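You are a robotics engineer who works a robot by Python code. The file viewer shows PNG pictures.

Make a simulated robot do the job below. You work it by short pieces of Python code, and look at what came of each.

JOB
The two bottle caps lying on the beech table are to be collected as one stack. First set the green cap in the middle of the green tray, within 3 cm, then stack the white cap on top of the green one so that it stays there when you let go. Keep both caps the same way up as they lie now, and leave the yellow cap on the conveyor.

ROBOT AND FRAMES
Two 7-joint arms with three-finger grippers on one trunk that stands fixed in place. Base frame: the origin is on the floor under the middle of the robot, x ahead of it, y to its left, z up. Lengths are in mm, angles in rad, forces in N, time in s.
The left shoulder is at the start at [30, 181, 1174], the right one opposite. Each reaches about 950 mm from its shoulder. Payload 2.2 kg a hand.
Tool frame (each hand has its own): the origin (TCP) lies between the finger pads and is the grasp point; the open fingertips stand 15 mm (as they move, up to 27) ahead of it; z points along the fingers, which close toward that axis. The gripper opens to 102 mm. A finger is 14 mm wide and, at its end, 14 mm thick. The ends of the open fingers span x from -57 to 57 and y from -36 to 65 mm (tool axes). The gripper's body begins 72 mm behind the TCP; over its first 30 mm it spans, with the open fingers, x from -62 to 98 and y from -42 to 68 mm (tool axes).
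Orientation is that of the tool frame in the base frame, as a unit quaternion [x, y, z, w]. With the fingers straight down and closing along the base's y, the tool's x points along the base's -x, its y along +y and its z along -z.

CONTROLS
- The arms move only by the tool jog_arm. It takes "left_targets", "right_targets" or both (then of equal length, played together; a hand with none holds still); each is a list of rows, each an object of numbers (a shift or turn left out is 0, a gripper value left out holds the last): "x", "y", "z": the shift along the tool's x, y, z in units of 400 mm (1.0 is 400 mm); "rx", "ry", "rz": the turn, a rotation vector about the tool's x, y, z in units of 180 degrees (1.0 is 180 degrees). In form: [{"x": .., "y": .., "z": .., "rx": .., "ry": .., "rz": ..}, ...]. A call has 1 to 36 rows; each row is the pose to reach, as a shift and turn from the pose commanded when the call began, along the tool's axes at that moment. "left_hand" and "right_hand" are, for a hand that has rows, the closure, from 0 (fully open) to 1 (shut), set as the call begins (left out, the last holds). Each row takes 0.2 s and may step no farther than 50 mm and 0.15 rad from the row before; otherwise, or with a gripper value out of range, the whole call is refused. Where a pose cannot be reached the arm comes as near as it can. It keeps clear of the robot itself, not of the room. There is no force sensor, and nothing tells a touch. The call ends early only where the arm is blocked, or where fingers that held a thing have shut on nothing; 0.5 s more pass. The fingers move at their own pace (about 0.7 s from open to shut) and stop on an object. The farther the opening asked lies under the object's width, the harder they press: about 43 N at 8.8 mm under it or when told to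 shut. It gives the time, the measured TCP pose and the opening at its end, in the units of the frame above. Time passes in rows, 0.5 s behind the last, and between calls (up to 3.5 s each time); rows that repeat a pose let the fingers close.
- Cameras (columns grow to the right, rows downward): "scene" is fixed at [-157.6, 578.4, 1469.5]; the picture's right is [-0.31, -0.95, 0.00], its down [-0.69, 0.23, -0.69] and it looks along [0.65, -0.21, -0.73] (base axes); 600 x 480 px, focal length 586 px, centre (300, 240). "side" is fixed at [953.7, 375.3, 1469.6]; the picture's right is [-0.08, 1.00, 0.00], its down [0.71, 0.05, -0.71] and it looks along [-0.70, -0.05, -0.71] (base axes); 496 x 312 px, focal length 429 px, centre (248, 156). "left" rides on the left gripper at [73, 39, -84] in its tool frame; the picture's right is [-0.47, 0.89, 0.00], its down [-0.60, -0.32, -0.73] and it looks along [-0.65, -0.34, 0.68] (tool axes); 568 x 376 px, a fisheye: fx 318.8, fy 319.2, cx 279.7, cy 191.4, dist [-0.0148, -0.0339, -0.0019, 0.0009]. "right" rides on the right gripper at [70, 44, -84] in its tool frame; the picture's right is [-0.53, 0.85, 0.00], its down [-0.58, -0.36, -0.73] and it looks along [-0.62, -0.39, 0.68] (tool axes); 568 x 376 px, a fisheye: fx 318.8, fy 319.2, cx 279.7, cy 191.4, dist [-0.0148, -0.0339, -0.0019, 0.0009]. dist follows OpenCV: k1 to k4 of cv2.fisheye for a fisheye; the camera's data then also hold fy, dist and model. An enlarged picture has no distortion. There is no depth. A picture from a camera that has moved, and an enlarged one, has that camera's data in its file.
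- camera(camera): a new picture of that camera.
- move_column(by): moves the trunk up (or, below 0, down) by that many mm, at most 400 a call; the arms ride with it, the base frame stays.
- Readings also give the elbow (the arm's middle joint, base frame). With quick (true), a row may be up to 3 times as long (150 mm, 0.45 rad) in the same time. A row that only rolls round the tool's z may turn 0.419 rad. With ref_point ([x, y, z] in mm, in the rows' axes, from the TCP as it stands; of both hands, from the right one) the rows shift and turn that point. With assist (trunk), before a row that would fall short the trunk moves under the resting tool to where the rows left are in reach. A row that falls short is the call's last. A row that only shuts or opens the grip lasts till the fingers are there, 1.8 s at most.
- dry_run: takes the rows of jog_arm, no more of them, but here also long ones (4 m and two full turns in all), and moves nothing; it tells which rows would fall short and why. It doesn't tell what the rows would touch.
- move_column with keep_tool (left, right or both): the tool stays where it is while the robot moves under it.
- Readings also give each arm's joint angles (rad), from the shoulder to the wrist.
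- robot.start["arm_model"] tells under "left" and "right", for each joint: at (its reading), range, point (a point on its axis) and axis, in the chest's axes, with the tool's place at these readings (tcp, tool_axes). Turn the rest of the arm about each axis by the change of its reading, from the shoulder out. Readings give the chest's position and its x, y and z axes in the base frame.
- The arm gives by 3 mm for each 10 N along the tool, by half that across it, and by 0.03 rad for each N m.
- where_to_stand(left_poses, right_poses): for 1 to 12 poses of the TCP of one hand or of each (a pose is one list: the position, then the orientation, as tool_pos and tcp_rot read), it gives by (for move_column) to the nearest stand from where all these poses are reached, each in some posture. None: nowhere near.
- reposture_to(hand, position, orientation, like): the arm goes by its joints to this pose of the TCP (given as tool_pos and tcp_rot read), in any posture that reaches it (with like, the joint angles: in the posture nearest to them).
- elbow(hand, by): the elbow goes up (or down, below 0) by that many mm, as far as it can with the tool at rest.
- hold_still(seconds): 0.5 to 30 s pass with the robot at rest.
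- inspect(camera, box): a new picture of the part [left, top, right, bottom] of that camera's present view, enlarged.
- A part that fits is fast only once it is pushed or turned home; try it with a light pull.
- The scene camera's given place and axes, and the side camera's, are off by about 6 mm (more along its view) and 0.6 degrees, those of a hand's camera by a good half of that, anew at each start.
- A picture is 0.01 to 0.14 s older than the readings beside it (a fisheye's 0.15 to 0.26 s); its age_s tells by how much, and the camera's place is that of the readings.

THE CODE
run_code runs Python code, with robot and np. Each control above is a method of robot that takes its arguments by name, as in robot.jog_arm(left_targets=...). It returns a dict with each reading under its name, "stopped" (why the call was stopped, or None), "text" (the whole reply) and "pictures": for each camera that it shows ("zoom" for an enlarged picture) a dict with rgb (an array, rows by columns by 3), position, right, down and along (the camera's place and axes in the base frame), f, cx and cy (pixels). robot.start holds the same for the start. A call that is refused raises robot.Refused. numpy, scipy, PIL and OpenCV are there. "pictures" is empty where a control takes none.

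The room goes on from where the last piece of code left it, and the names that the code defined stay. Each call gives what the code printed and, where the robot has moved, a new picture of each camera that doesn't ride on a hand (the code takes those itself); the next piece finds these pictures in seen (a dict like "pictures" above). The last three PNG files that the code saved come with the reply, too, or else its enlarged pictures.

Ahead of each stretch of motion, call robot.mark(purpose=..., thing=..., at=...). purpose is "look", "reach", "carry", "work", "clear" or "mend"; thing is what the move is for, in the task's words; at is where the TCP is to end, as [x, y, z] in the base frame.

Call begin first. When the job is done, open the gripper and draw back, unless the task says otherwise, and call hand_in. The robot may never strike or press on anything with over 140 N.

Request:
begin()

```text
The code runs in /workdir/runs/start0.
time: 0.0
left_tool_pos: [347.6, 430.0, 956.1]
left_tcp_rot: [0.0, 1.0, 0.0, -0.001]
left_grip_width: 100.1
left_joint angles: [0.625, 0.117, 0.335, 1.995, -0.557, 0.553, -0.168]
left_elbow: [142.9, 372.7, 1462.8]
right_tool_pos: [493.2, 52.1, 1045.4]
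right_tcp_rot: [0.001, 1.0, -0.001, -0.001]
right_grip_width: 99.6
right_joint angles: [-0.503, 0.625, 0.176, 1.632, -0.387, 0.918, 0.773]
right_elbow: [266.0, -143.7, 1460.4]
trunk travel left (down, up): [-258.0, 282.0]
chest position: [2.5, 2.0, 1171.8]
chest axes: [[1.0, 0.0, -0.0027], [0.0, 1.0, -0.0016], [0.0027, 0.0016, 1.0]]
at 0 s; pictures: scene, side
```

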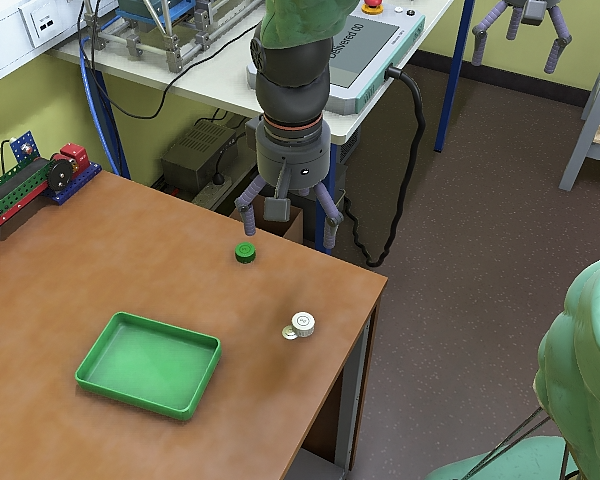

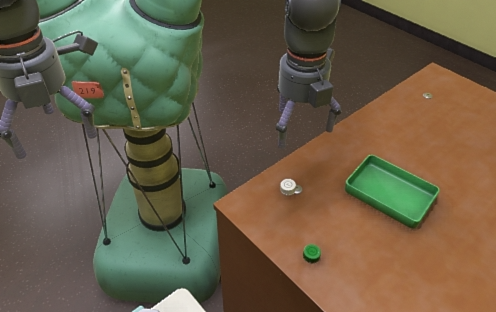

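```python
from PIL import Image
import json
print(robot.start.keys())
for k,v in robot.start['pictures'].items():
    print(k,{a:b for a,b in v.items() if a!='rgb'})
print(robot.start['arm_model'])
def zoom(cam,box,name):
    r=robot.inspect(camera=cam,box=box)
    p=r['pictures']['zoom']
    Image.fromarray(p['rgb']).save(name)
    print(name,p['rgb'].shape,{a:b for a,b in p.items() if a!='rgb'})
    return p
z1=zoom('scene',[260,290,340,354],'z1.png')
z2=zoom('side',[255,160,335,211],'z2.png')
r=robot.camera(camera='left');pl0=r['pictures']['left']
Image.fromarray(pl0['rgb']).save('l0.png')
print({a:b for a,b in pl0.items() if a!='rgb'})
```

```text
dict_keys(['stopped', 'text', 'time', 'left_tool_pos', 'left_tcp_rot', 'left_grip_width', 'left_joint angles', 'left_elbow', 'right_tool_pos', 'right_tcp_rot', 'right_grip_width', 'right_joint angles', 'right_elbow', 'trunk travel left (down, up)', 'chest position', 'chest axes', 'pictures', 'arm_model'])
scene {'position': array([-157.6,  578.4, 1469.5]), 'right': array([-0.3125, -0.9499,  0.    ]), 'down': array([-0.6919,  0.2277, -0.6851]), 'along': array([ 0.6508, -0.2141, -0.7284]), 'f': 586.3, 'cx': 300.0, 'cy': 240.0, 'age_s': 0.029}
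right {'position': array([ 424.3,   96.7, 1128.2]), 'right': array([ 0.5337,  0.8456, -0.0009]), 'down': array([ 0.5772, -0.3635,  0.7313]), 'along': array([ 0.618 , -0.3909, -0.6821]), 'f': 318.8, 'cx': 279.7, 'cy': 191.4, 'fy': 319.2, 'dist': array([-0.0148, -0.0339, -0.0019,  0.0009]), 'model': 'fisheye', 'age_s': 0.212}
left {'position': array([ 274.4,  468.1, 1038.2]), 'right': array([ 0.465 ,  0.8853, -0.0015]), 'down': array([ 0.6044, -0.3162,  0.7313]), 'along': array([ 0.6469, -0.341 , -0.6821]), 'f': 318.8, 'cx': 279.7, 'cy': 191.4, 'fy': 319.2, 'dist': array([-0.0148, -0.0339, -0.0019,  0.0009]), 'model': 'fisheye', 'age_s': 0.205}
side {'position': array([ 953.7,  375.3, 1469.6]), 'right': array([-0.0771,  0.997 ,  0.    ]), 'down': array([ 0.7054,  0.0546, -0.7067]), 'along': array([-0.7046, -0.0545, -0.7075]), 'f': 428.6, 'cx': 248.0, 'cy': 156.0, 'age_s': 0.044}
{'left': {'at': [0.62396, 0.11764, 0.33475, 1.99456, -0.55624, 0.55327, -0.1679], 'range': [[-2.25147, 2.25147], [-1.46608, 2.05949], [-0.45379, 1.65806], [0.03491, 2.56563], [-2.86234, 2.86234], [-2.00713, 2.00713], [-3.00197, 3.00197]], 'point': [[27.3, 122.2, -155.7], [26.9, 179.4, 1.7], [44.3, 254.9, 172.1], [138.1, 370.4, 291.8], [219.5, 404.7, 215.1], [342.1, 425.6, 15.7], [342.4, 425.8, -54.3]], 'axis': [[-0.0025, 0.3414, 0.9399], [-0.5836, 0.7628, -0.2786], [-0.5836, 0.7628, -0.2786], [-0.5836, 0.7628, -0.2786], [-0.5218, -0.0893, 0.8484], [-0.167, 0.9859, 0.0011], [-0.0043, -0.0018, 1.0]], 'slides': [False, False, False, False, False, False, False], 'tcp': [343.1, 426.1, -212.8], 'tool_axes': [[-1.0, 0.0001, -0.0043], [0.0001, 1.0, 0.0018], [0.0043, 0.0018, -1.0]]}, 'right': {'at': [-0.503, 0.62518, 0.17715, 1.63171, -0.38834, 0.91769, 0.77283], 'range': [[-2.25147, 2.25147], [-1.46608, 2.05949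], [-0.45379, 1.65806], [0.03491, 2.56563], [-2.86234, 2.86234], [-2.00713, 2.00713], [-3.00197, 3.00197]], 'point': [[27.3, -125.4, -156.1], [26.9, -183.1, 1.1], [122.4, -185.8, 162.1], [263.2, -148.4, 285.7], [351.6, -82.3, 246.9], [485.8, 48.3, 105.0], [486.1, 48.5, 35.0]], 'axis': [[0.0025, 0.3444, -0.9388], [-0.4828, 0.8226, 0.3005], [-0.4828, 0.8226, 0.3005], [-0.4828, 0.8226, 0.3005], [0.5711, 0.5559, -0.604], [-0.6982, 0.7159, -0.0013], [0.0042, 0.0022, -1.0]], 'slides': [False, False, False, False, False, False, False], 'tcp': [486.8, 48.8, -123.5], 'tool_axes': [[-1.0, 0.0, -0.0042], [0.0, 1.0, 0.0022], [0.0042, 0.0022, -1.0]]}}
z1.png (480, 600, 3) {'position': array([-157.6,  578.4, 1469.5]), 'right': array([-0.3125, -0.9499,  0.    ]), 'down': array([-0.6919,  0.2277, -0.6851]), 'along': array([ 0.6508, -0.2141, -0.7284]), 'f': 4397.1, 'cx': 300.0, 'cy': -375.0, 'age_s': 0.029}
z2.png (312, 496, 3) {'position': array([ 953.7,  375.3, 1469.6]), 'right': array([-0.0771,  0.997 ,  0.    ]), 'down': array([ 0.7054,  0.0546, -0.7067]), 'along': array([-0.7046, -0.0545, -0.7075]), 'f': 2622.1, 'cx': -39.5, 'cy': -24.5, 'age_s': 0.044}
{'position': array([ 274.4,  468.1, 1038.2]), 'right': array([ 0.465 ,  0.8853, -0.0015]), 'down': array([ 0.6044, -0.3162,  0.7313]), 'along': array([ 0.6469, -0.341 , -0.6821]), 'f': 318.8, 'cx': 279.7, 'cy': 191.4, 'fy': 319.2, 'dist': array([-0.0148, -0.0339, -0.0019,  0.0009]), 'model': 'fisheye', 'age_s': 0.205}
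at 0 s; pictures: z1.png, z2.png, l0.png
```

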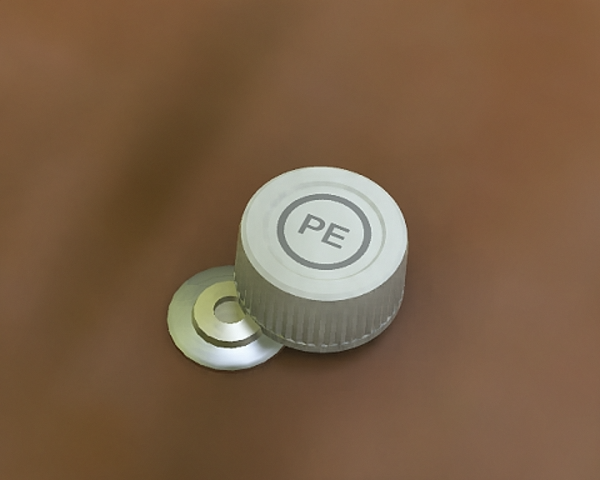

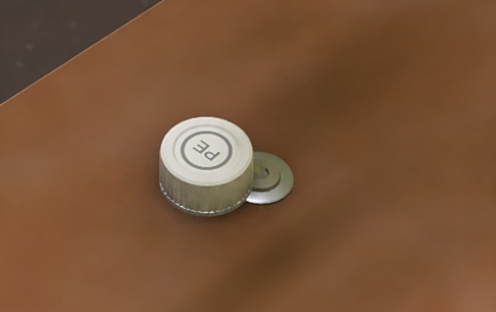

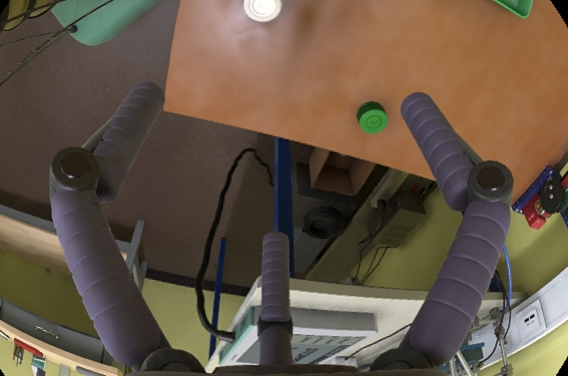

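```python
z3=zoom('scene',[205,220,285,284],'z3.png')
z4=zoom('side',[272,228,352,279],'z4.png')
z5=zoom('side',[387,70,467,121],'z5.png')
```

```text
z3.png (480, 600, 3) {'position': array([-157.6,  578.4, 1469.5]), 'right': array([-0.3125, -0.9499,  0.    ]), 'down': array([-0.6919,  0.2277, -0.6851]), 'along': array([ 0.6508, -0.2141, -0.7284]), 'f': 4397.1, 'cx': 712.5, 'cy': 150.0, 'age_s': 0.029}
z4.png (312, 496, 3) {'position': array([ 953.7,  375.3, 1469.6]), 'right': array([-0.0771,  0.997 ,  0.    ]), 'down': array([ 0.7054,  0.0546, -0.7067]), 'along': array([-0.7046, -0.0545, -0.7075]), 'f': 2622.1, 'cx': -143.5, 'cy': -440.5, 'age_s': 0.044}
z5.png (312, 496, 3) {'position': array([ 953.7,  375.3, 1469.6]), 'right': array([-0.0771,  0.997 ,  0.    ]), 'down': array([ 0.7054,  0.0546, -0.7067]), 'along': array([-0.7046, -0.0545, -0.7075]), 'f': 2622.1, 'cx': -847.1, 'cy': 526.1, 'age_s': 0.044}
at 0 s; pictures: z3.png, z4.png, z5.png
```

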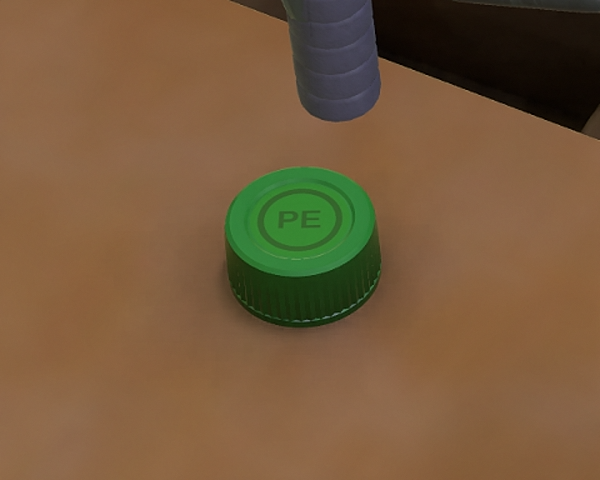

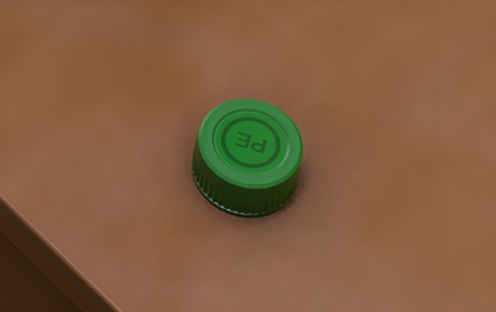

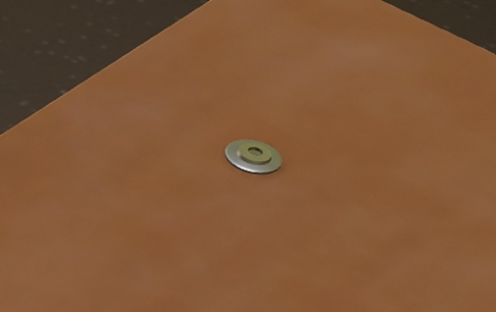

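```python
z6=zoom('scene',[60,295,235,435],'z6.png')
z7=zoom('side',[328,148,460,231],'z7.png')
r=robot.camera(camera='right');pr0=r['pictures']['right']
Image.fromarray(pr0['rgb']).save('r0.png')
```

```text
z6.png (480, 600, 3) {'position': array([-157.6,  578.4, 1469.5]), 'right': array([-0.3125, -0.9499,  0.    ]), 'down': array([-0.6919,  0.2277, -0.6851]), 'along': array([ 0.6508, -0.2141, -0.7284]), 'f': 2010.1, 'cx': 822.9, 'cy': -188.6, 'age_s': 0.029}
z7.png (312, 496, 3) {'position': array([ 953.7,  375.3, 1469.6]), 'right': array([-0.0771,  0.997 ,  0.    ]), 'down': array([ 0.7054,  0.0546, -0.7067]), 'along': array([-0.7046, -0.0545, -0.7075]), 'f': 1610.5, 'cx': -300.6, 'cy': 30.1, 'age_s': 0.044}
at 0 s; pictures: z6.png, z7.png, r0.png
```

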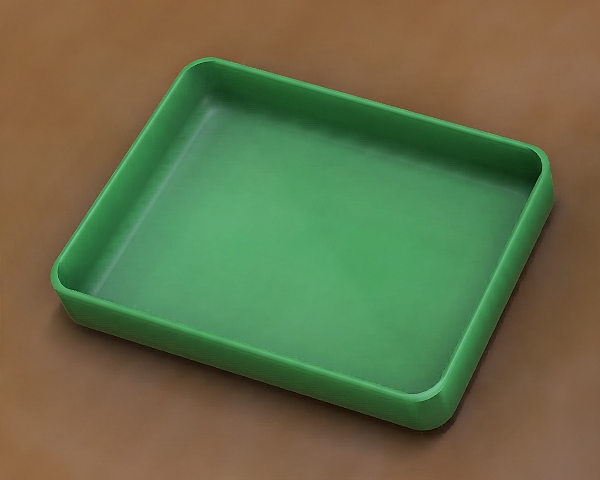

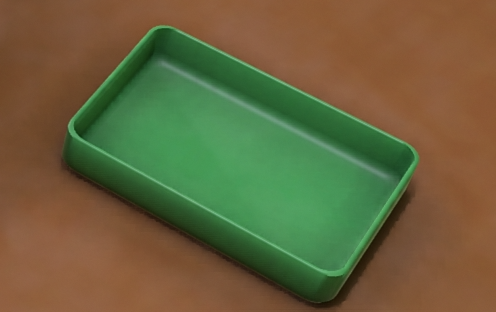

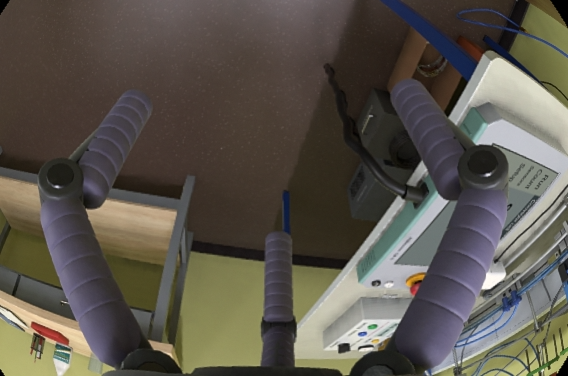

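```python
import cv2
from scipy.spatial.transform import Rotation as Rot
def ray(p,u,v):
    if p.get('model')=='fisheye':
        K=np.array([[p['f'],0,p['cx']],[0,p['fy'],p['cy']],[0,0,1]])
        x,y=cv2.fisheye.undistortPoints(np.array([[[u,v]]],float),K,np.array(p['dist']))[0,0]
    else:
        x=(u-p['cx'])/p['f'];y=(v-p['cy'])/p['f']
    d=x*np.array(p['right'])+y*np.array(p['down'])+np.array(p['along'])
    return np.array(p['position']),d/np.linalg.norm(d)
def tri(*rs):
    A=np.zeros((3,3));b=np.zeros(3)
    for o,d in rs:
        M=np.eye(3)-np.outer(d,d);A+=M;b+=M@o
    X=np.linalg.solve(A,b)
    return X.round(1),[round(float(np.linalg.norm(np.cross(X-o,d))),1) for o,d in rs]
def onz(r,z):
    o,d=r;return o+d*(z-o[2])/d[2]
def proj(p,X):
    X=np.atleast_2d(X)-np.array(p['position'])
    c=np.stack([X@np.array(p['right']),X@np.array(p['down']),X@np.array(p['along'])],1)
    if p.get('model')=='fisheye':
        r=np.hypot(c[:,0],c[:,1]);th=np.arctan2(r,c[:,2]);k=p['dist']
        td=th*(1+k[0]*th**2+k[1]*th**4+k[2]*th**6+k[3]*th**8)
        return np.stack([p['cx']+p['f']*td*c[:,0]/r,p['cy']+p['fy']*td*c[:,1]/r],1)
    return np.stack([p['cx']+p['f']*c[:,0]/c[:,2],p['cy']+p['f']*c[:,1]/c[:,2]],1)
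print('white',tri(ray(z1,324,232),ray(z2,206,151)))
print('green',tri(ray(z3,300,220),ray(z4,250.5,143)))
print('green3',tri(ray(z3,300,220),ray(z4,250.5,143),ray(pl0,373,121)))
print('washer',tri(ray(z1,229,310),ray(z2,261,172)))
S=robot.start['pictures']
print('table corner',tri(ray(S['scene'],387.5,278.5),ray(S['side'],214,204.5)),tri(ray(S['scene'],387.5,278.5),ray(S['side'],214,204.5),ray(pl0,164,110)))
for a,b in [((197,60),(341,275)),((545,152),(69,128)),((432,398),(158,27)),((53,284),(417,154))]:
    print('tray',tri(ray(z6,*a),ray(z7,*b)))
z8=zoom('left',[333,92,413,145],'z8.png')
z9=zoom('left',[223,0,303,53],'z9.png')
z10=zoom('scene',[215,150,365,270],'z10.png')
```

```text
white (array([323.6, 415.3, 754.1]), [0.2, 0.2])
green (array([490.5, 462.6, 753.8]), [1.7, 1.7])
green3 (array([490.5, 464.9, 754.1]), [4.0, 0.8, 4.7])
washer (array([320.6, 436.2, 740.9]), [0.3, 0.3])
table corner (array([374.5, 255. , 732.9]), [1.2, 1.2]) (array([376.2, 256.3, 732.2]), [3.1, 1.4, 4.0])
tray (array([413.9, 674.9, 769.1]), [2.0, 2.0])
tray (array([320.2, 541.4, 769.8]), [0.4, 0.4])
tray (array([228.3, 605.2, 765.9]), [1.3, 1.3])
tray (array([322.3, 738.7, 767.1]), [0.2, 0.2])
z8.png (568, 568, 3) {'position': array([ 274.4,  468.1, 1038.2]), 'right': array([ 0.465 ,  0.8853, -0.0015]), 'down': array([ 0.6044, -0.3162,  0.7313]), 'along': array([ 0.6469, -0.341 , -0.6821]), 'f': 1932.1, 'cx': -329.1, 'cy': 760.7, 'age_s': 0.205}
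z9.png (568, 568, 3) {'position': array([ 274.4,  468.1, 1038.2]), 'right': array([ 0.465 ,  0.8853, -0.0015]), 'down': array([ 0.6044, -0.3162,  0.7313]), 'along': array([ 0.6469, -0.341 , -0.6821]), 'f': 1938.0, 'cx': 404.1, 'cy': 1415.9, 'age_s': 0.205}
z10.png (480, 600, 3) {'position': array([-157.6,  578.4, 1469.5]), 'right': array([-0.3125, -0.9499,  0.    ]), 'down': array([-0.6919,  0.2277, -0.6851]), 'along': array([ 0.6508, -0.2141, -0.7284]), 'f': 2345.1, 'cx': 340.0, 'cy': 360.0, 'age_s': 0.029}
at 0 s; pictures: z8.png, z9.png, z10.png
```

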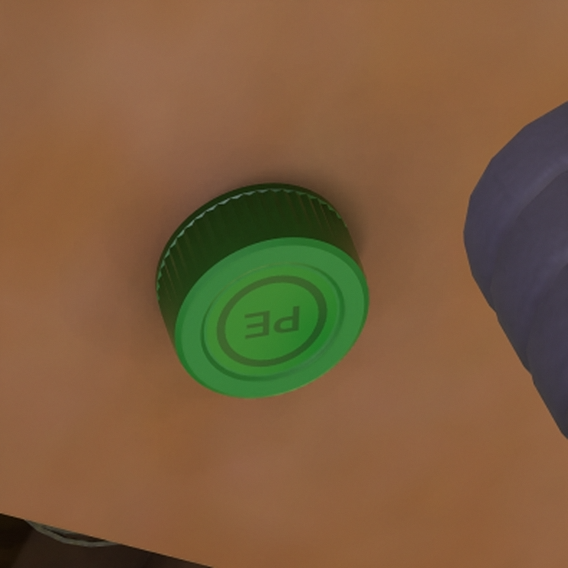

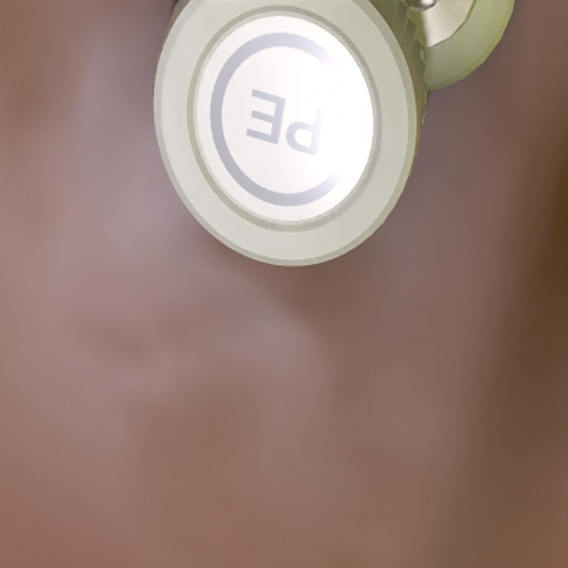

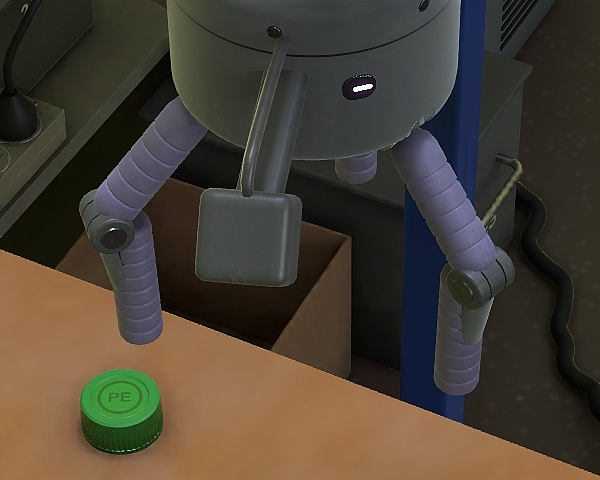

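```python
from scipy.ndimage import map_coordinates
from scipy.optimize import minimize, least_squares
def samp(p,X):
    uv=proj(p,X);g=p['rgb'].astype(float).mean(2)
    return map_coordinates(g,[uv[:,1]-0.5,uv[:,0]-0.5],order=1,mode='nearest')
ang=np.linspace(0,2*np.pi,120,endpoint=False);circ=np.stack([np.cos(ang),np.sin(ang),0*ang],1)
def ringfit(p,uv,z=753.5,r0=8.7):
    c0=onz(ray(p,*uv),z)
    g=cv2.GaussianBlur(np.log(p['rgb'].astype(float).mean(2)+5),(0,0),1.0)
    def s(X):
        q=proj(p,X);return map_coordinates(g,[q[:,1]-0.5,q[:,0]-0.5],order=1,mode='nearest')
    def cost(a):
        c=np.array([a[0],a[1],z]);r=a[2]
        return (sum(s(c+circ*r*k) for k in(0.96,1,1.04))/3-sum(s(c+circ*r*k) for k in(0.87,0.9,1.1,1.13))/4).mean()
    best=min((minimize(cost,[c0[0]+dx,c0[1]+dy,r0],method='Nelder-Mead',options=dict(initial_simplex=np.array([c0[0]+dx,c0[1]+dy,r0])+np.vstack([np.zeros(3),np.eye(3)*0.3]),xatol=1e-3)) for dx in(-.5,.5) for dy in(-.5,.5)),key=lambda r:r.fun)
    c=np.array([*best.x[:2],z])
    return proj(p,c)[0],c,best.x[2],best.fun
F={}
for n,p,uv in [('w_scene',z1,(324,232)),('w_side',z2,(206,151)),('w_l0',z9,(284,119)),('g_scene',z3,(300,220)),('g_side',z4,(250.5,143)),('g_l0',z8,(272,321))]:
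    F[n]=ringfit(p,uv);print(n,F[n])
print(tri(ray(z1,*F['w_scene'][0]),ray(z2,*F['w_side'][0]),ray(z9,*F['w_l0'][0])))
print(tri(ray(z3,*F['g_scene'][0]),ray(z4,*F['g_side'][0]),ray(z8,*F['g_l0'][0])))

Rdown=Rot.from_quat([0,1,0,0])
def Ryaw(d): return Rot.from_euler('z',d,degrees=True)*Rdown
cmd={'p':np.array(robot.start['left_tool_pos'],float),'R':Rot.from_quat(robot.start['left_tcp_rot'])}
def mkrows(P,Rs):
    rows=[]
    for p,R in zip(P,Rs):
        d=cmd['R'].inv().apply(p-cmd['p'])/400;rv=(cmd['R'].inv()*R).as_rotvec()/np.pi
        rows.append(dict(zip(['x','y','z','rx','ry','rz'],map(float,[*d,*rv]))))
    return rows
def path(ctrl,R1,n):
    # bezier from commanded pose through control points, eased in arc length
    from math import comb
    C=np.array([cmd['p'],*ctrl],float);m=len(C)-1
    t=np.linspace(0,1,600)
    B=sum(comb(m,i)*(t**i*(1-t)**(m-i))[:,None]*C[i] for i in range(m+1))
    L=np.r_[0,np.cumsum(np.linalg.norm(np.diff(B,axis=0),axis=1))]
    s=(1-np.cos(np.pi*np.arange(1,n+1)/n))/2
    P=np.stack([np.interp(s*L[-1],L,B[:,k]) for k in range(3)],1)
    rv=(cmd['R'].inv()*R1).as_rotvec()
    return P,[cmd['R']*Rot.from_rotvec(rv*k) for k in s]
def go(ctrl,R1,n,hand=None):
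    P,Rs=path(ctrl,R1,n)
    kw={} if hand is None else {'left_hand':hand}
    r=robot.jog_arm(left_targets=mkrows(P,Rs),**kw)
    cmd['p']=P[-1];cmd['R']=Rs[-1]
    print('stopped',r['stopped'],'t',r['time'],r['left_tool_pos'],r['left_tcp_rot'],r['left_grip_width'],'cmd',cmd['p'].round(1),cmd['R'].as_quat().round(3))
    return r
RG=Ryaw(-52)
print(robot.dry_run(left_targets=mkrows(np.array([[490,465,825],[490,465,767],[490,465,840],[321,640,840],[321,640,770],[321,640,840],[323,416,840],[323,416,767]],float),[RG]*8))['text'])
```

```text
w_scene (array([324.06351336, 231.66478212]), array([324.0784885 , 414.92411995, 753.5       ]), np.float64(8.543245834382617), np.float64(-0.3408110833579655))
w_side (array([206.48127962, 150.36188748]), array([322.85566285, 415.8029351 , 753.5       ]), np.float64(8.696883966836408), np.float64(-0.2237797394964588))
w_l0 (array([284.87039894, 121.55782221]), array([326.62251577, 423.28320985, 753.5       ]), np.float64(8.617451442833769), np.float64(-0.11822049565786895))
g_scene (array([299.88396234, 219.81347813]), array([490.46163489, 460.87070245, 753.5       ]), np.float64(8.626236424390019), np.float64(-0.14853055476234156))
g_side (array([250.6848426 , 142.36051236]), array([490.38426902, 464.35619951, 753.5       ]), np.float64(8.643173151140466), np.float64(-0.160717178369197))
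g_l0 (array([271.56062464, 322.05774275]), array([493.91574365, 470.13486241, 753.5       ]), np.float64(8.639109160285106), np.float64(-0.15593476753824914))
(array([324.7, 418. , 754.2]), [3.1, 2.5, 5.6])
(array([490.9, 465.1, 755.1]), [4.3, 1.0, 5.2])
every row is in reach
at 0 s; pictures: scene, side
```

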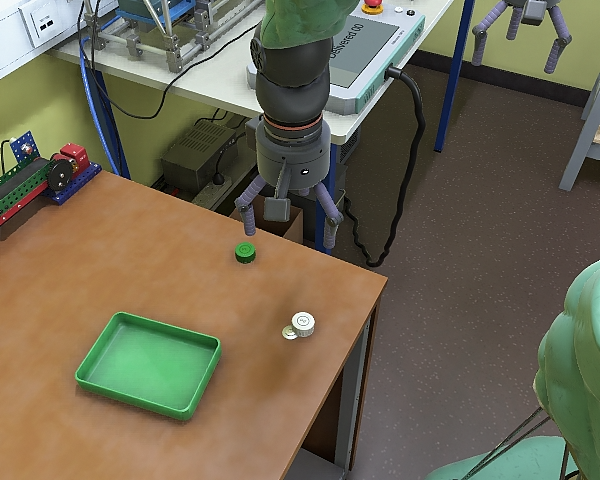

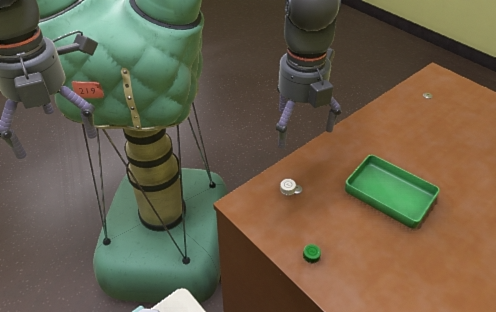

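```python
def zoom(cam,box,name=None):
    r=robot.inspect(camera=cam,box=[int(round(b)) for b in box])
    p=r['pictures']['zoom']
    if name: Image.fromarray(p['rgb']).save(name)
    return p
def overlay(p,pts,name,scale=2,col=(255,0,0)):
    im=cv2.resize(p['rgb'],None,fx=scale,fy=scale,interpolation=cv2.INTER_CUBIC).copy()
    for u,v in proj(p,np.vstack(pts)):
        cv2.circle(im,(int(u*scale),int(v*scale)),1,col,-1)
    Image.fromarray(im).save(name)
def tips(pos,R,w,z):
    out=[]
    for a in (90,210,330):
        c=np.array([np.cos(np.radians(a)),np.sin(np.radians(a)),0])*(w/2+7)+[0,0,z]
        out.append(np.array(pos)+R.apply(c+circ[::5]*7))
    return out
f0s=zoom('scene',[230,175,350,271]);f0d=zoom('side',[255,90,360,156])
st=robot.start
T0=tips(st['left_tool_pos'],Rot.from_quat(st['left_tcp_rot']),100.1,15)
overlay(f0s,T0,'a.png');overlay(f0d,T0,'b.png');overlay(pl0,T0,'c.png')
print(robot.camera(camera='left')['text'])
```

```text
taken
at 0 s; pictures: a.png, b.png, c.png
```

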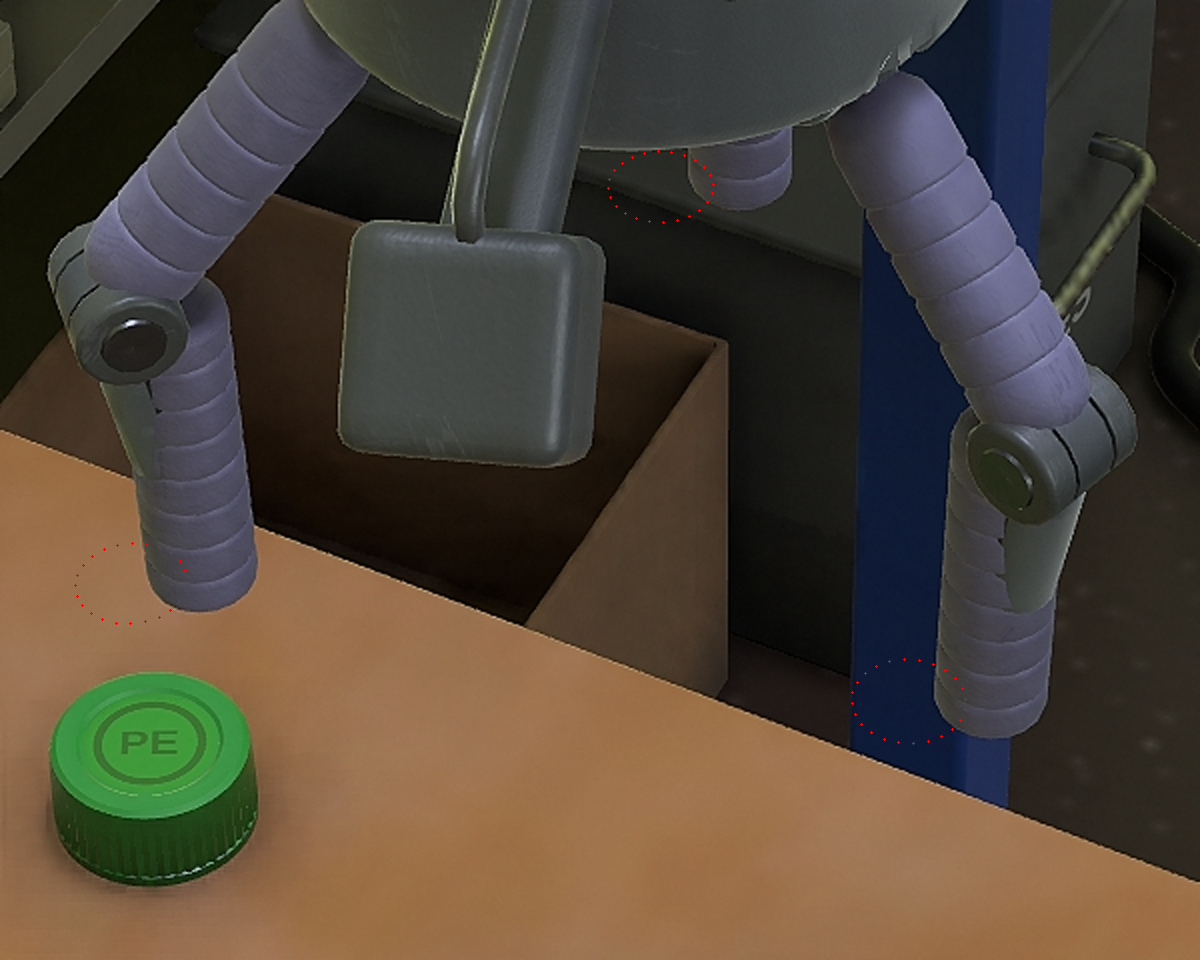

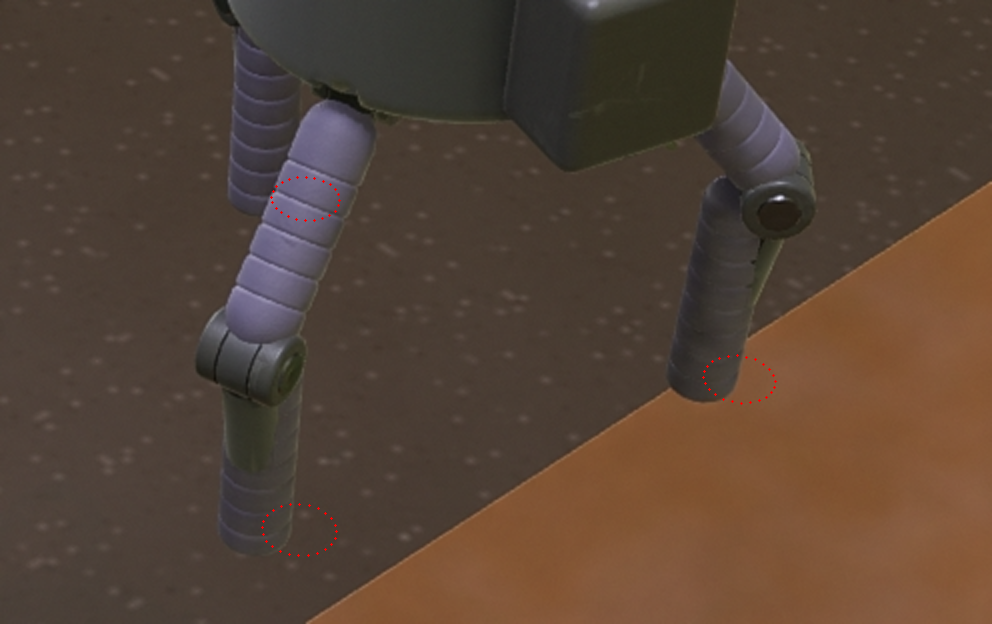

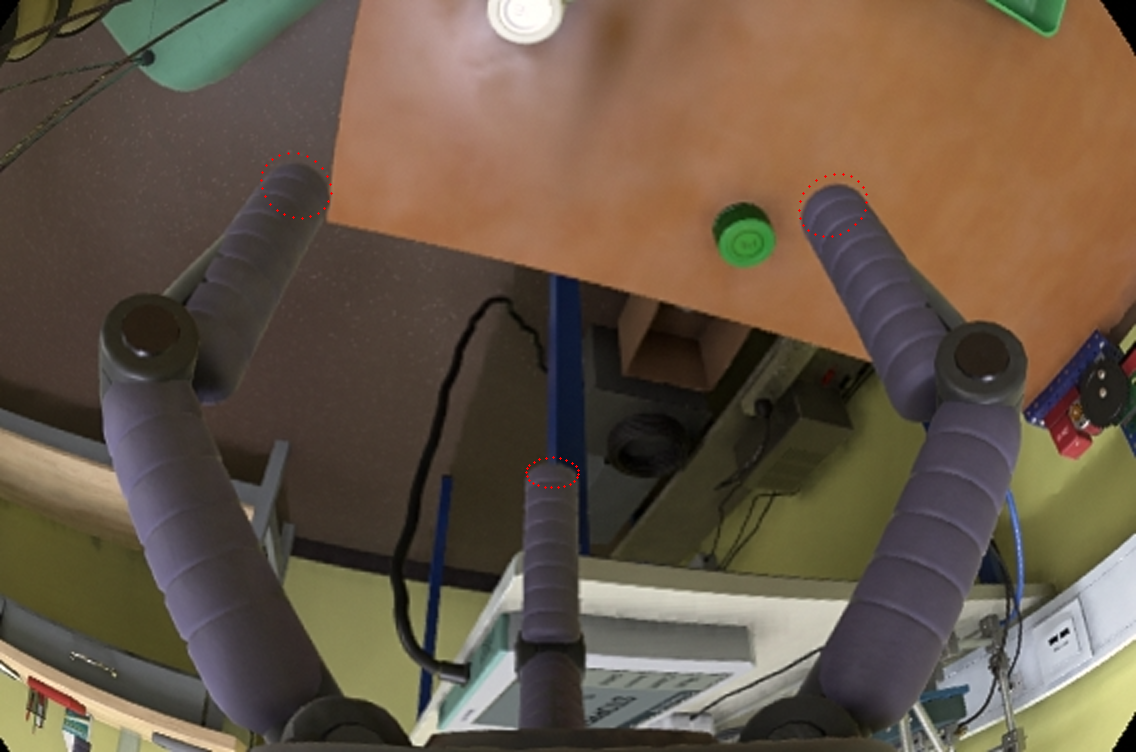

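```python
robot.mark(purpose='reach',thing='green cap',at=[493,471,768])
r1=go([[470,465,920],[493,471,880],[493,471,812]],RG,12,hand=0.35)
def zoomat(cam,X,hw,name=None):
    p=robot.camera(camera=cam)['pictures'][cam]
    u,v=proj(p,np.array(X,float))[0];H,W=p['rgb'].shape[:2]
    hh=hw if cam=='left' else hw*H/W
    u=np.clip(u,hw,W-hw);v=np.clip(v,hh,H-hh)
    return zoom(cam,[u-hw,v-hh,u+hw,v+hh],name)
pl1=robot.camera(camera='left')['pictures']['left']
g1=zoomat('left',[493,471,750],60,'g1.png')
f1s=zoomat('scene',[490,463,775],55);f1d=zoomat('side',[490,463,775],55)
T1=tips(r1['left_tool_pos'],Rot.from_quat(r1['left_tcp_rot']),r1['left_grip_width'],24)
overlay(pl1,T1+[np.array([493,471,754])+circ[::4]*16.7],'a.png');overlay(f1s,T1,'b.png')
```

```text
stopped None t 3.6 [492.1, 468.7, 813.2] [0.439, 0.898, 0.001, 0.0] 63.9 cmd [493. 471. 812.] [0.438 0.899 0.    0.   ]
at 4 s; pictures: scene, side, g1.png, a.png, b.png
```

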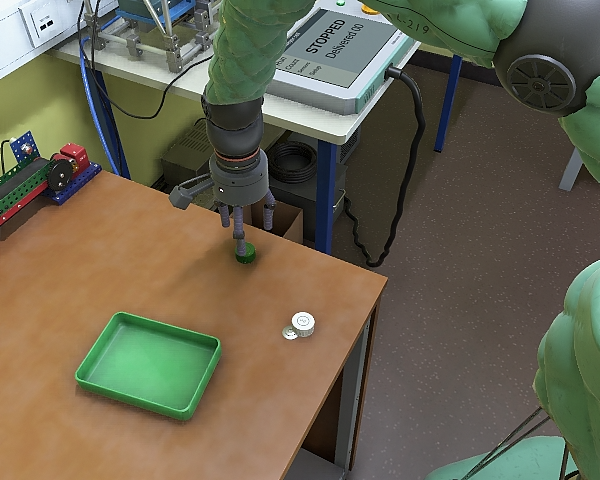

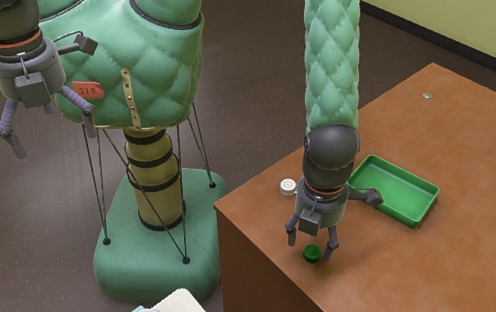

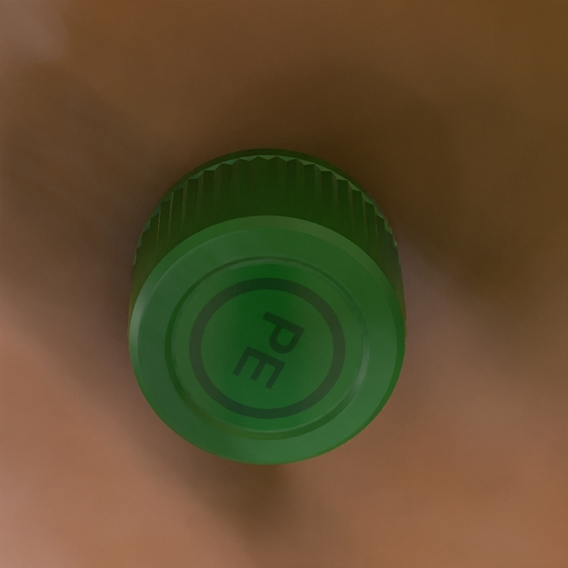

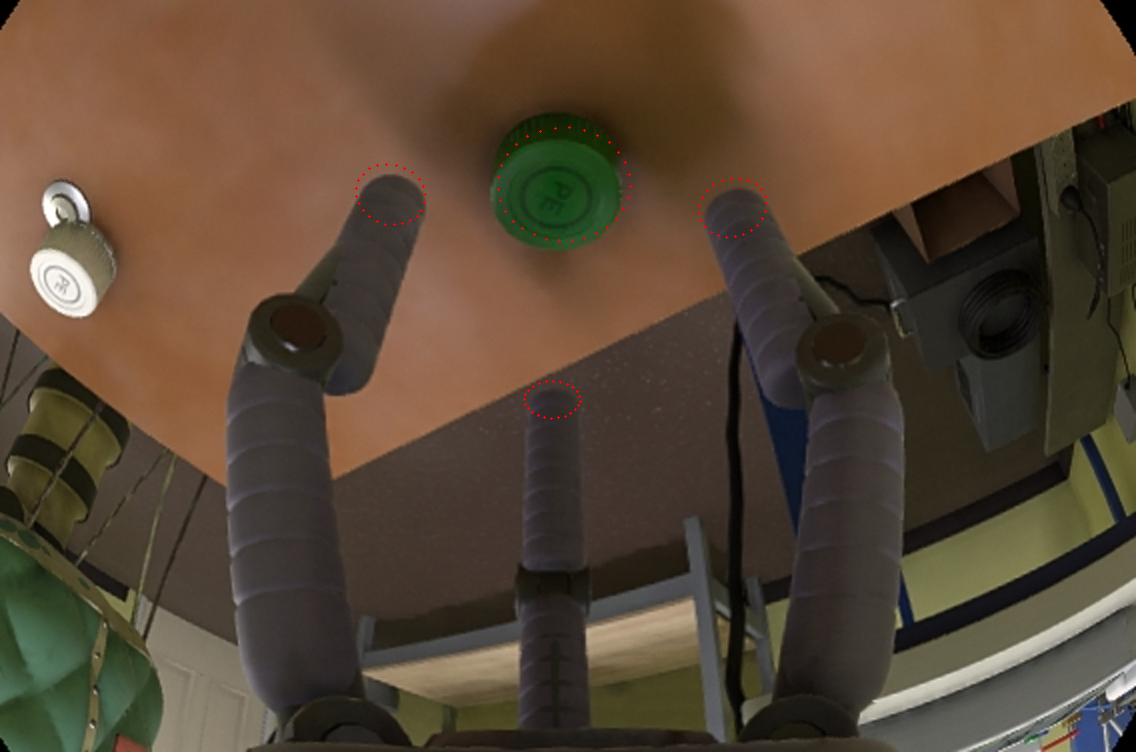

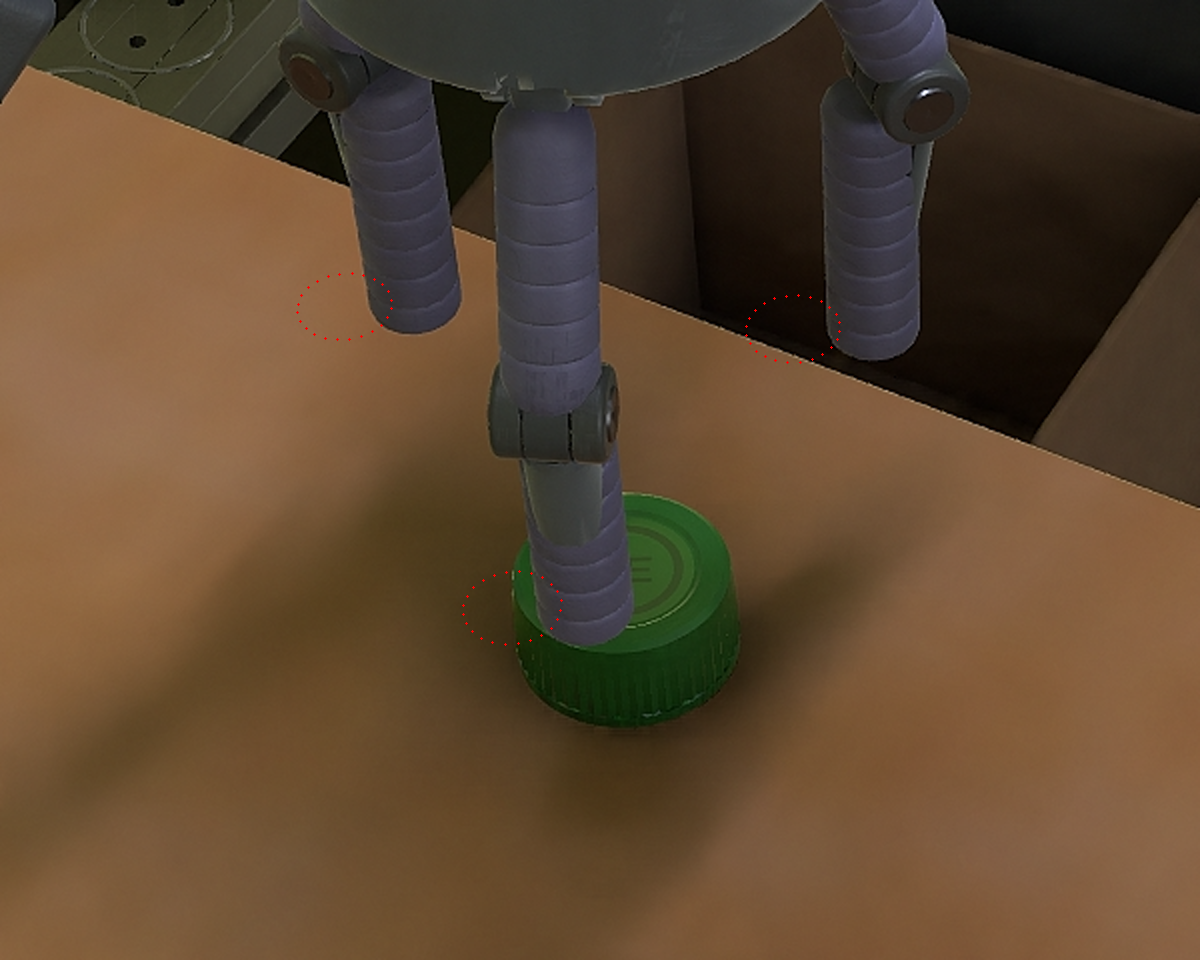

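```python
print({a:b for a,b in pl1.items() if a!='rgb'})
R1=Rot.from_quat(r1['left_tcp_rot'])
print('cam in tool',R1.inv().apply(pl1['position']-np.array(r1['left_tool_pos'])), Rot.from_quat(st['left_tcp_rot']).inv().apply(pl0['position']-np.array(st['left_tool_pos'])))
print(r1['text'])
F['g_l1']=ringfit(g1,(267,348));print(F['g_l1'])
for z in (750,752,754,756,758):
    print(z,[ (np.round(f[1][:2],1),round(f[2],3)) for f in (ringfit(g1,(267,348),z),ringfit(z8,(272,321),z),ringfit(z3,(300,220),z),ringfit(z4,(250.5,143),z))])
w1=zoom('left',[2,82,82,168],'w1.png')
overlay(f1d,T1,'b.png')
c1=zoom('left',[116,230,176,290],'c1.png')
```

```text
{'position': array([477.7, 548.9, 896.3]), 'right': array([ 9.837e-01,  1.793e-01, -8.000e-04]), 'down': array([ 0.1234, -0.6739,  0.7284]), 'along': array([ 0.1301, -0.7167, -0.6851]), 'f': 318.8, 'cx': 279.7, 'cy': 191.4, 'fy': 319.2, 'dist': array([-0.0148, -0.0339, -0.0019,  0.0009]), 'model': 'fisheye', 'age_s': 0.204}
cam in tool [ 72.20632853  38.04620278 -82.96832271] [ 73.36405344  38.1        -81.95343595]
time: 3.6
left_tool_pos: [492.1, 468.7, 813.2]
left_tcp_rot: [0.439, 0.898, 0.001, 0.0]
left_grip_width: 63.9
left_joint angles: [0.595, 0.73, 0.244, 1.457, -0.553, 0.574, -1.056]
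left_elbow: [278.0, 414.6, 1316.1]
right_tool_pos: [491.4, 52.6, 1044.4]
right_tcp_rot: [0.001, 1.0, -0.001, -0.001]
right_grip_width: 99.6
right_joint angles: [-0.504, 0.623, 0.178, 1.634, -0.389, 0.918, 0.775]
right_elbow: [266.0, -143.7, 1460.4]
left joints allow a turn about the tool's z of: [1.92, -4.189]
trunk travel left (down, up): [-258.0, 282.0]
chest position: [4.6, 2.9, 1173.3]
chest axes: [[1.0, 0.0, -0.0032], [0.0, 1.0, -0.0018], [0.0032, 0.0018, 1.0]]
(array([267.28837234, 351.27932552]), array([491.82096712, 466.91220323, 753.5       ]), np.float64(8.79625778535036), np.float64(-0.13978893533542067))
750 [(array([492.2, 464.9]), np.float64(9.012)), (array([496.6, 470.2]), np.float64(8.745)), (array([493.6, 460.3]), np.float64(8.669)), (array([488.1, 464.8]), np.float64(8.686))]
752 [(array([492. , 466.1]), np.float64(8.889)), (array([495.1, 470.1]), np.float64(8.685)), (array([491.8, 460.6]), np.float64(8.644)), (array([489.4, 464.5]), np.float64(8.661))]
754 [(array([491.8, 467.2]), np.float64(8.766)), (array([493.5, 470.1]), np.float64(8.624)), (array([490., 461.]), np.float64(8.62)), (array([490.7, 464.3]), np.float64(8.637))]
756 [(array([491.6, 468.3]), np.float64(8.642)), (array([492. , 470.1]), np.float64(8.563)), (array([488.2, 461.3]), np.float64(8.596)), (array([492., 464.]), np.float64(8.613))]
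758 [(array([491.4, 469.5]), np.float64(8.519)), (array([490.4, 470.1]), np.float64(8.503)), (array([486.4, 461.6]), np.float64(8.572)), (array([493.3, 463.8]), np.float64(8.589))]
at 4 s; pictures: w1.png, b.png, c1.png
```

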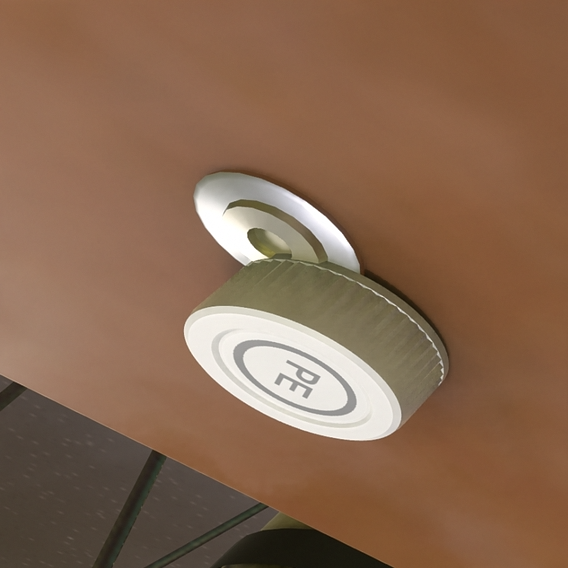

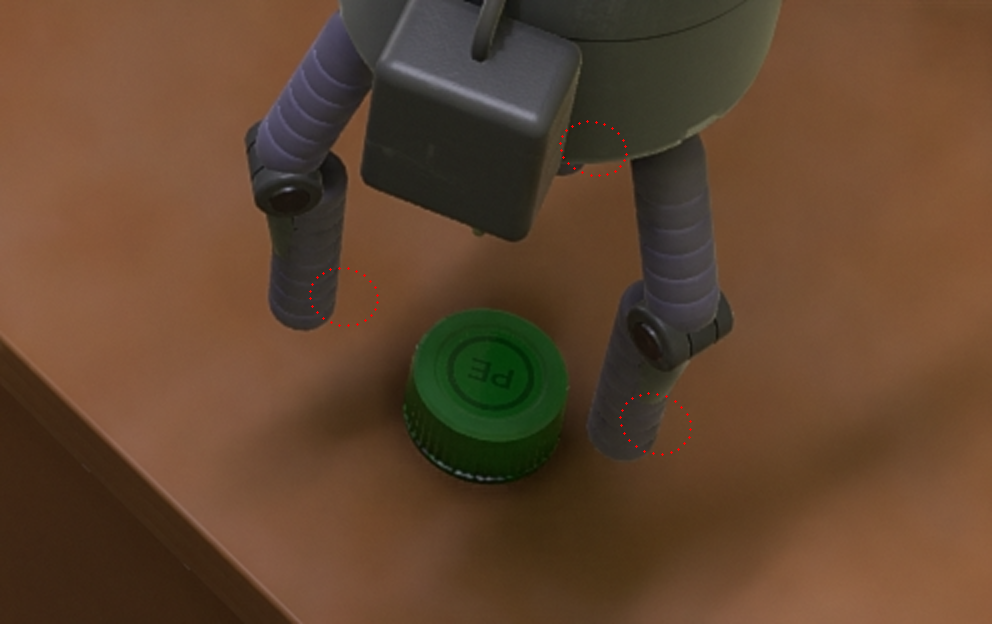

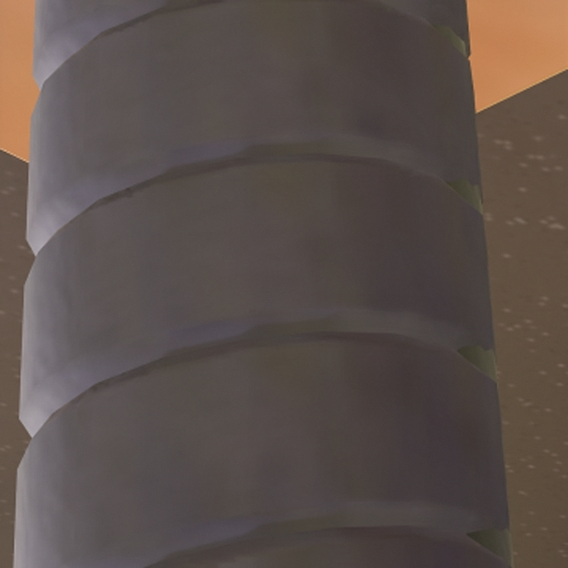

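```python
F['w_l1']=ringfit(w1,(295,378));print(F['w_l1'])
def camR(p): return np.array([p['right'],p['down'],p['along']],float).T
def corr(p,d,extra=np.zeros(3)):
    R=camR(p);R2=R@Rot.from_rotvec(d[3:]).as_matrix()
    q=dict(p);q['position']=np.array(p['position'])+R@d[:3]+extra;q['right'],q['down'],q['along']=R2.T
    return q
poses=[st,r1]
# ring obs: (cam,pose idx,picture,fit,point name)
ringobs=[('scene',None,z1,F['w_scene'],'w'),('side',None,z2,F['w_side'],'w'),('left',0,z9,F['w_l0'],'w'),('left',1,w1,F['w_l1'],'w'),
 ('scene',None,z3,F['g_scene'],'g'),('side',None,z4,F['g_side'],'g'),('left',0,z8,F['g_l0'],'g'),('left',1,g1,F['g_l1'],'g')]
tipobs=[('scene',0,f0s,[(202,571),(991,696),(740,175)]),('side',0,f0d,[(703,378),(256,529),(262,194)]),('left',0,pl0,[(295,195),(836,214),(551,478)]),
 ('scene',1,f1s,[(414,300),(873,326),(585,609)]),('side',1,f1d,[(302,301),(623,430)]),('left',1,pl1,[(390,205),(737,216),(553,407)])]
def BA(extra=None,init={}):
    V={'scene':np.zeros(6),'side':np.zeros(6),'left':np.zeros(6),'w':np.array([325,423,755.]),'g':np.array([492,469,755.]),'r':np.array([8.6]),'tz':np.array([13.,22.]),'tr':np.zeros(2)}
    for i in range(len(poses)): V['n%d'%i]=np.zeros(3);V['c%d'%i]=np.zeros(3)
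    V.update({k:np.array(v,float) for k,v in init.items()})
    keys=list(V);sz=np.cumsum([0]+[len(V[k]) for k in keys])
    un=lambda x:{k:x[sz[i]:sz[i+1]] for i,k in enumerate(keys)}
    def res(x):
        v=un(x);o=[]
        for c,s,a in(('scene',6,.0105),('side',6,.0105),('left',3,.006)):
            o+=list(v[c][:3]/s)+list(v[c][3:]/a)
        for i in range(len(poses)): o+=list(v['n%d'%i]/1.0)+list(v['c%d'%i]/0.7)
        o+=[(v['w'][2]-v['g'][2])/0.5,(v['tz'][0]-13)/1.5,(v['tz'][1]-22)/3]+list(v['tr']/0.7)
        for c,i,p,f,n in ringobs:
            q=corr(p,v[c],v['c%d'%i] if i is not None else np.zeros(3))
            dep=(v[n]-q['position'])@q['along'];dep0=(f[1]-p['position'])@p['along']
            o+=list((proj(q,v[n])[0]-f[0])*dep/p['f']/0.4)
            o.append((f[2]*dep/dep0-v['r'][0])/0.03)
        for c,i,p,uvs in tipobs:
            q=corr(p,v[c],v['c%d'%i] if c=='left' else np.zeros(3));P=poses[i]
            T=np.array([t.mean(0) for t in tips(P['left_tool_pos']+v['n%d'%i],Rot.from_quat(P['left_tcp_rot']),P['left_grip_width']+2*v['tr'][i],v['tz'][i])])
            U=proj(q,T)
            for uv in uvs:
                uv=np.array(uv)/2;k=np.argmin(np.linalg.norm(U-uv,axis=1))
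                o+=list((U[k]-uv)*np.linalg.norm(T[k]-q['position'])/p['f']/0.7)
        if extra: o+=extra(v)
        return np.array(o)
    s=least_squares(res,np.concatenate([V[k] for k in keys]),x_scale='jac')
    sd=un(np.sqrt(np.diag(np.linalg.inv(s.jac.T@s.jac))));v=un(s.x)
    print('cost',2*s.cost,len(s.fun)-len(s.x))
    for k in keys: print(k,v[k].round(3),sd[k].round(3))
    return v
v=BA()
q=corr(g1,v['left'],v['c1'])
G=v['g']
overlay(q,[G+[0,0,0]+circ[::2]*16.7,G+[0,0,-16]+circ[::2]*17.3],'a.png')
q=corr(w1,v['left'],v['c1']);W=v['w']
overlay(q,[W+circ[::2]*16.7,W+[0,0,-16]+circ[::2]*17.3],'b.png')
overlay(corr(z3,v['scene']),[G+circ[::2]*16.7,G+[0,0,-16]+circ[::2]*17.3],'c.png')
```

```text
(array([296.51372973, 379.53862736]), array([319.52276719, 417.6150026 , 753.5       ]), np.float64(8.740399583280919), np.float64(-0.24769383070741308))
cost 33.54427648844869 52
scene [-4.616  2.705  0.048  0.005 -0.006 -0.007] [2.742e+00 3.003e+00 3.330e+00 4.000e-03 3.000e-03 4.000e-03]
side [2.754e+00 1.584e+00 7.314e+00 3.000e-03 7.000e-03 0.000e+00] [3.167e+00 3.517e+00 2.934e+00 4.000e-03 4.000e-03 3.000e-03]
left [-6.470e-01  1.520e-01 -2.614e+00  0.000e+00  2.000e-03  2.000e-03] [0.941 1.262 1.269 0.003 0.003 0.003]
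w [324.456 424.356 759.211] [0.832 0.773 1.654]
g [490.271 471.286 759.186] [0.762 0.745 1.66 ]
r [8.526] [0.032]
tz [12.988 21.909] [1.249 1.721]
tr [0.569 0.626] [0.326 0.286]
n0 [ 0.334 -0.498  0.005] [0.722 0.676 0.929]
c0 [ 0.215 -0.046  0.326] [0.603 0.601 0.605]
n1 [-0.341 -0.205  0.009] [0.703 0.699 0.962]
c1 [-0.149  0.289 -0.222] [0.599 0.597 0.606]
at 4 s; pictures: a.png, b.png, c.png
```

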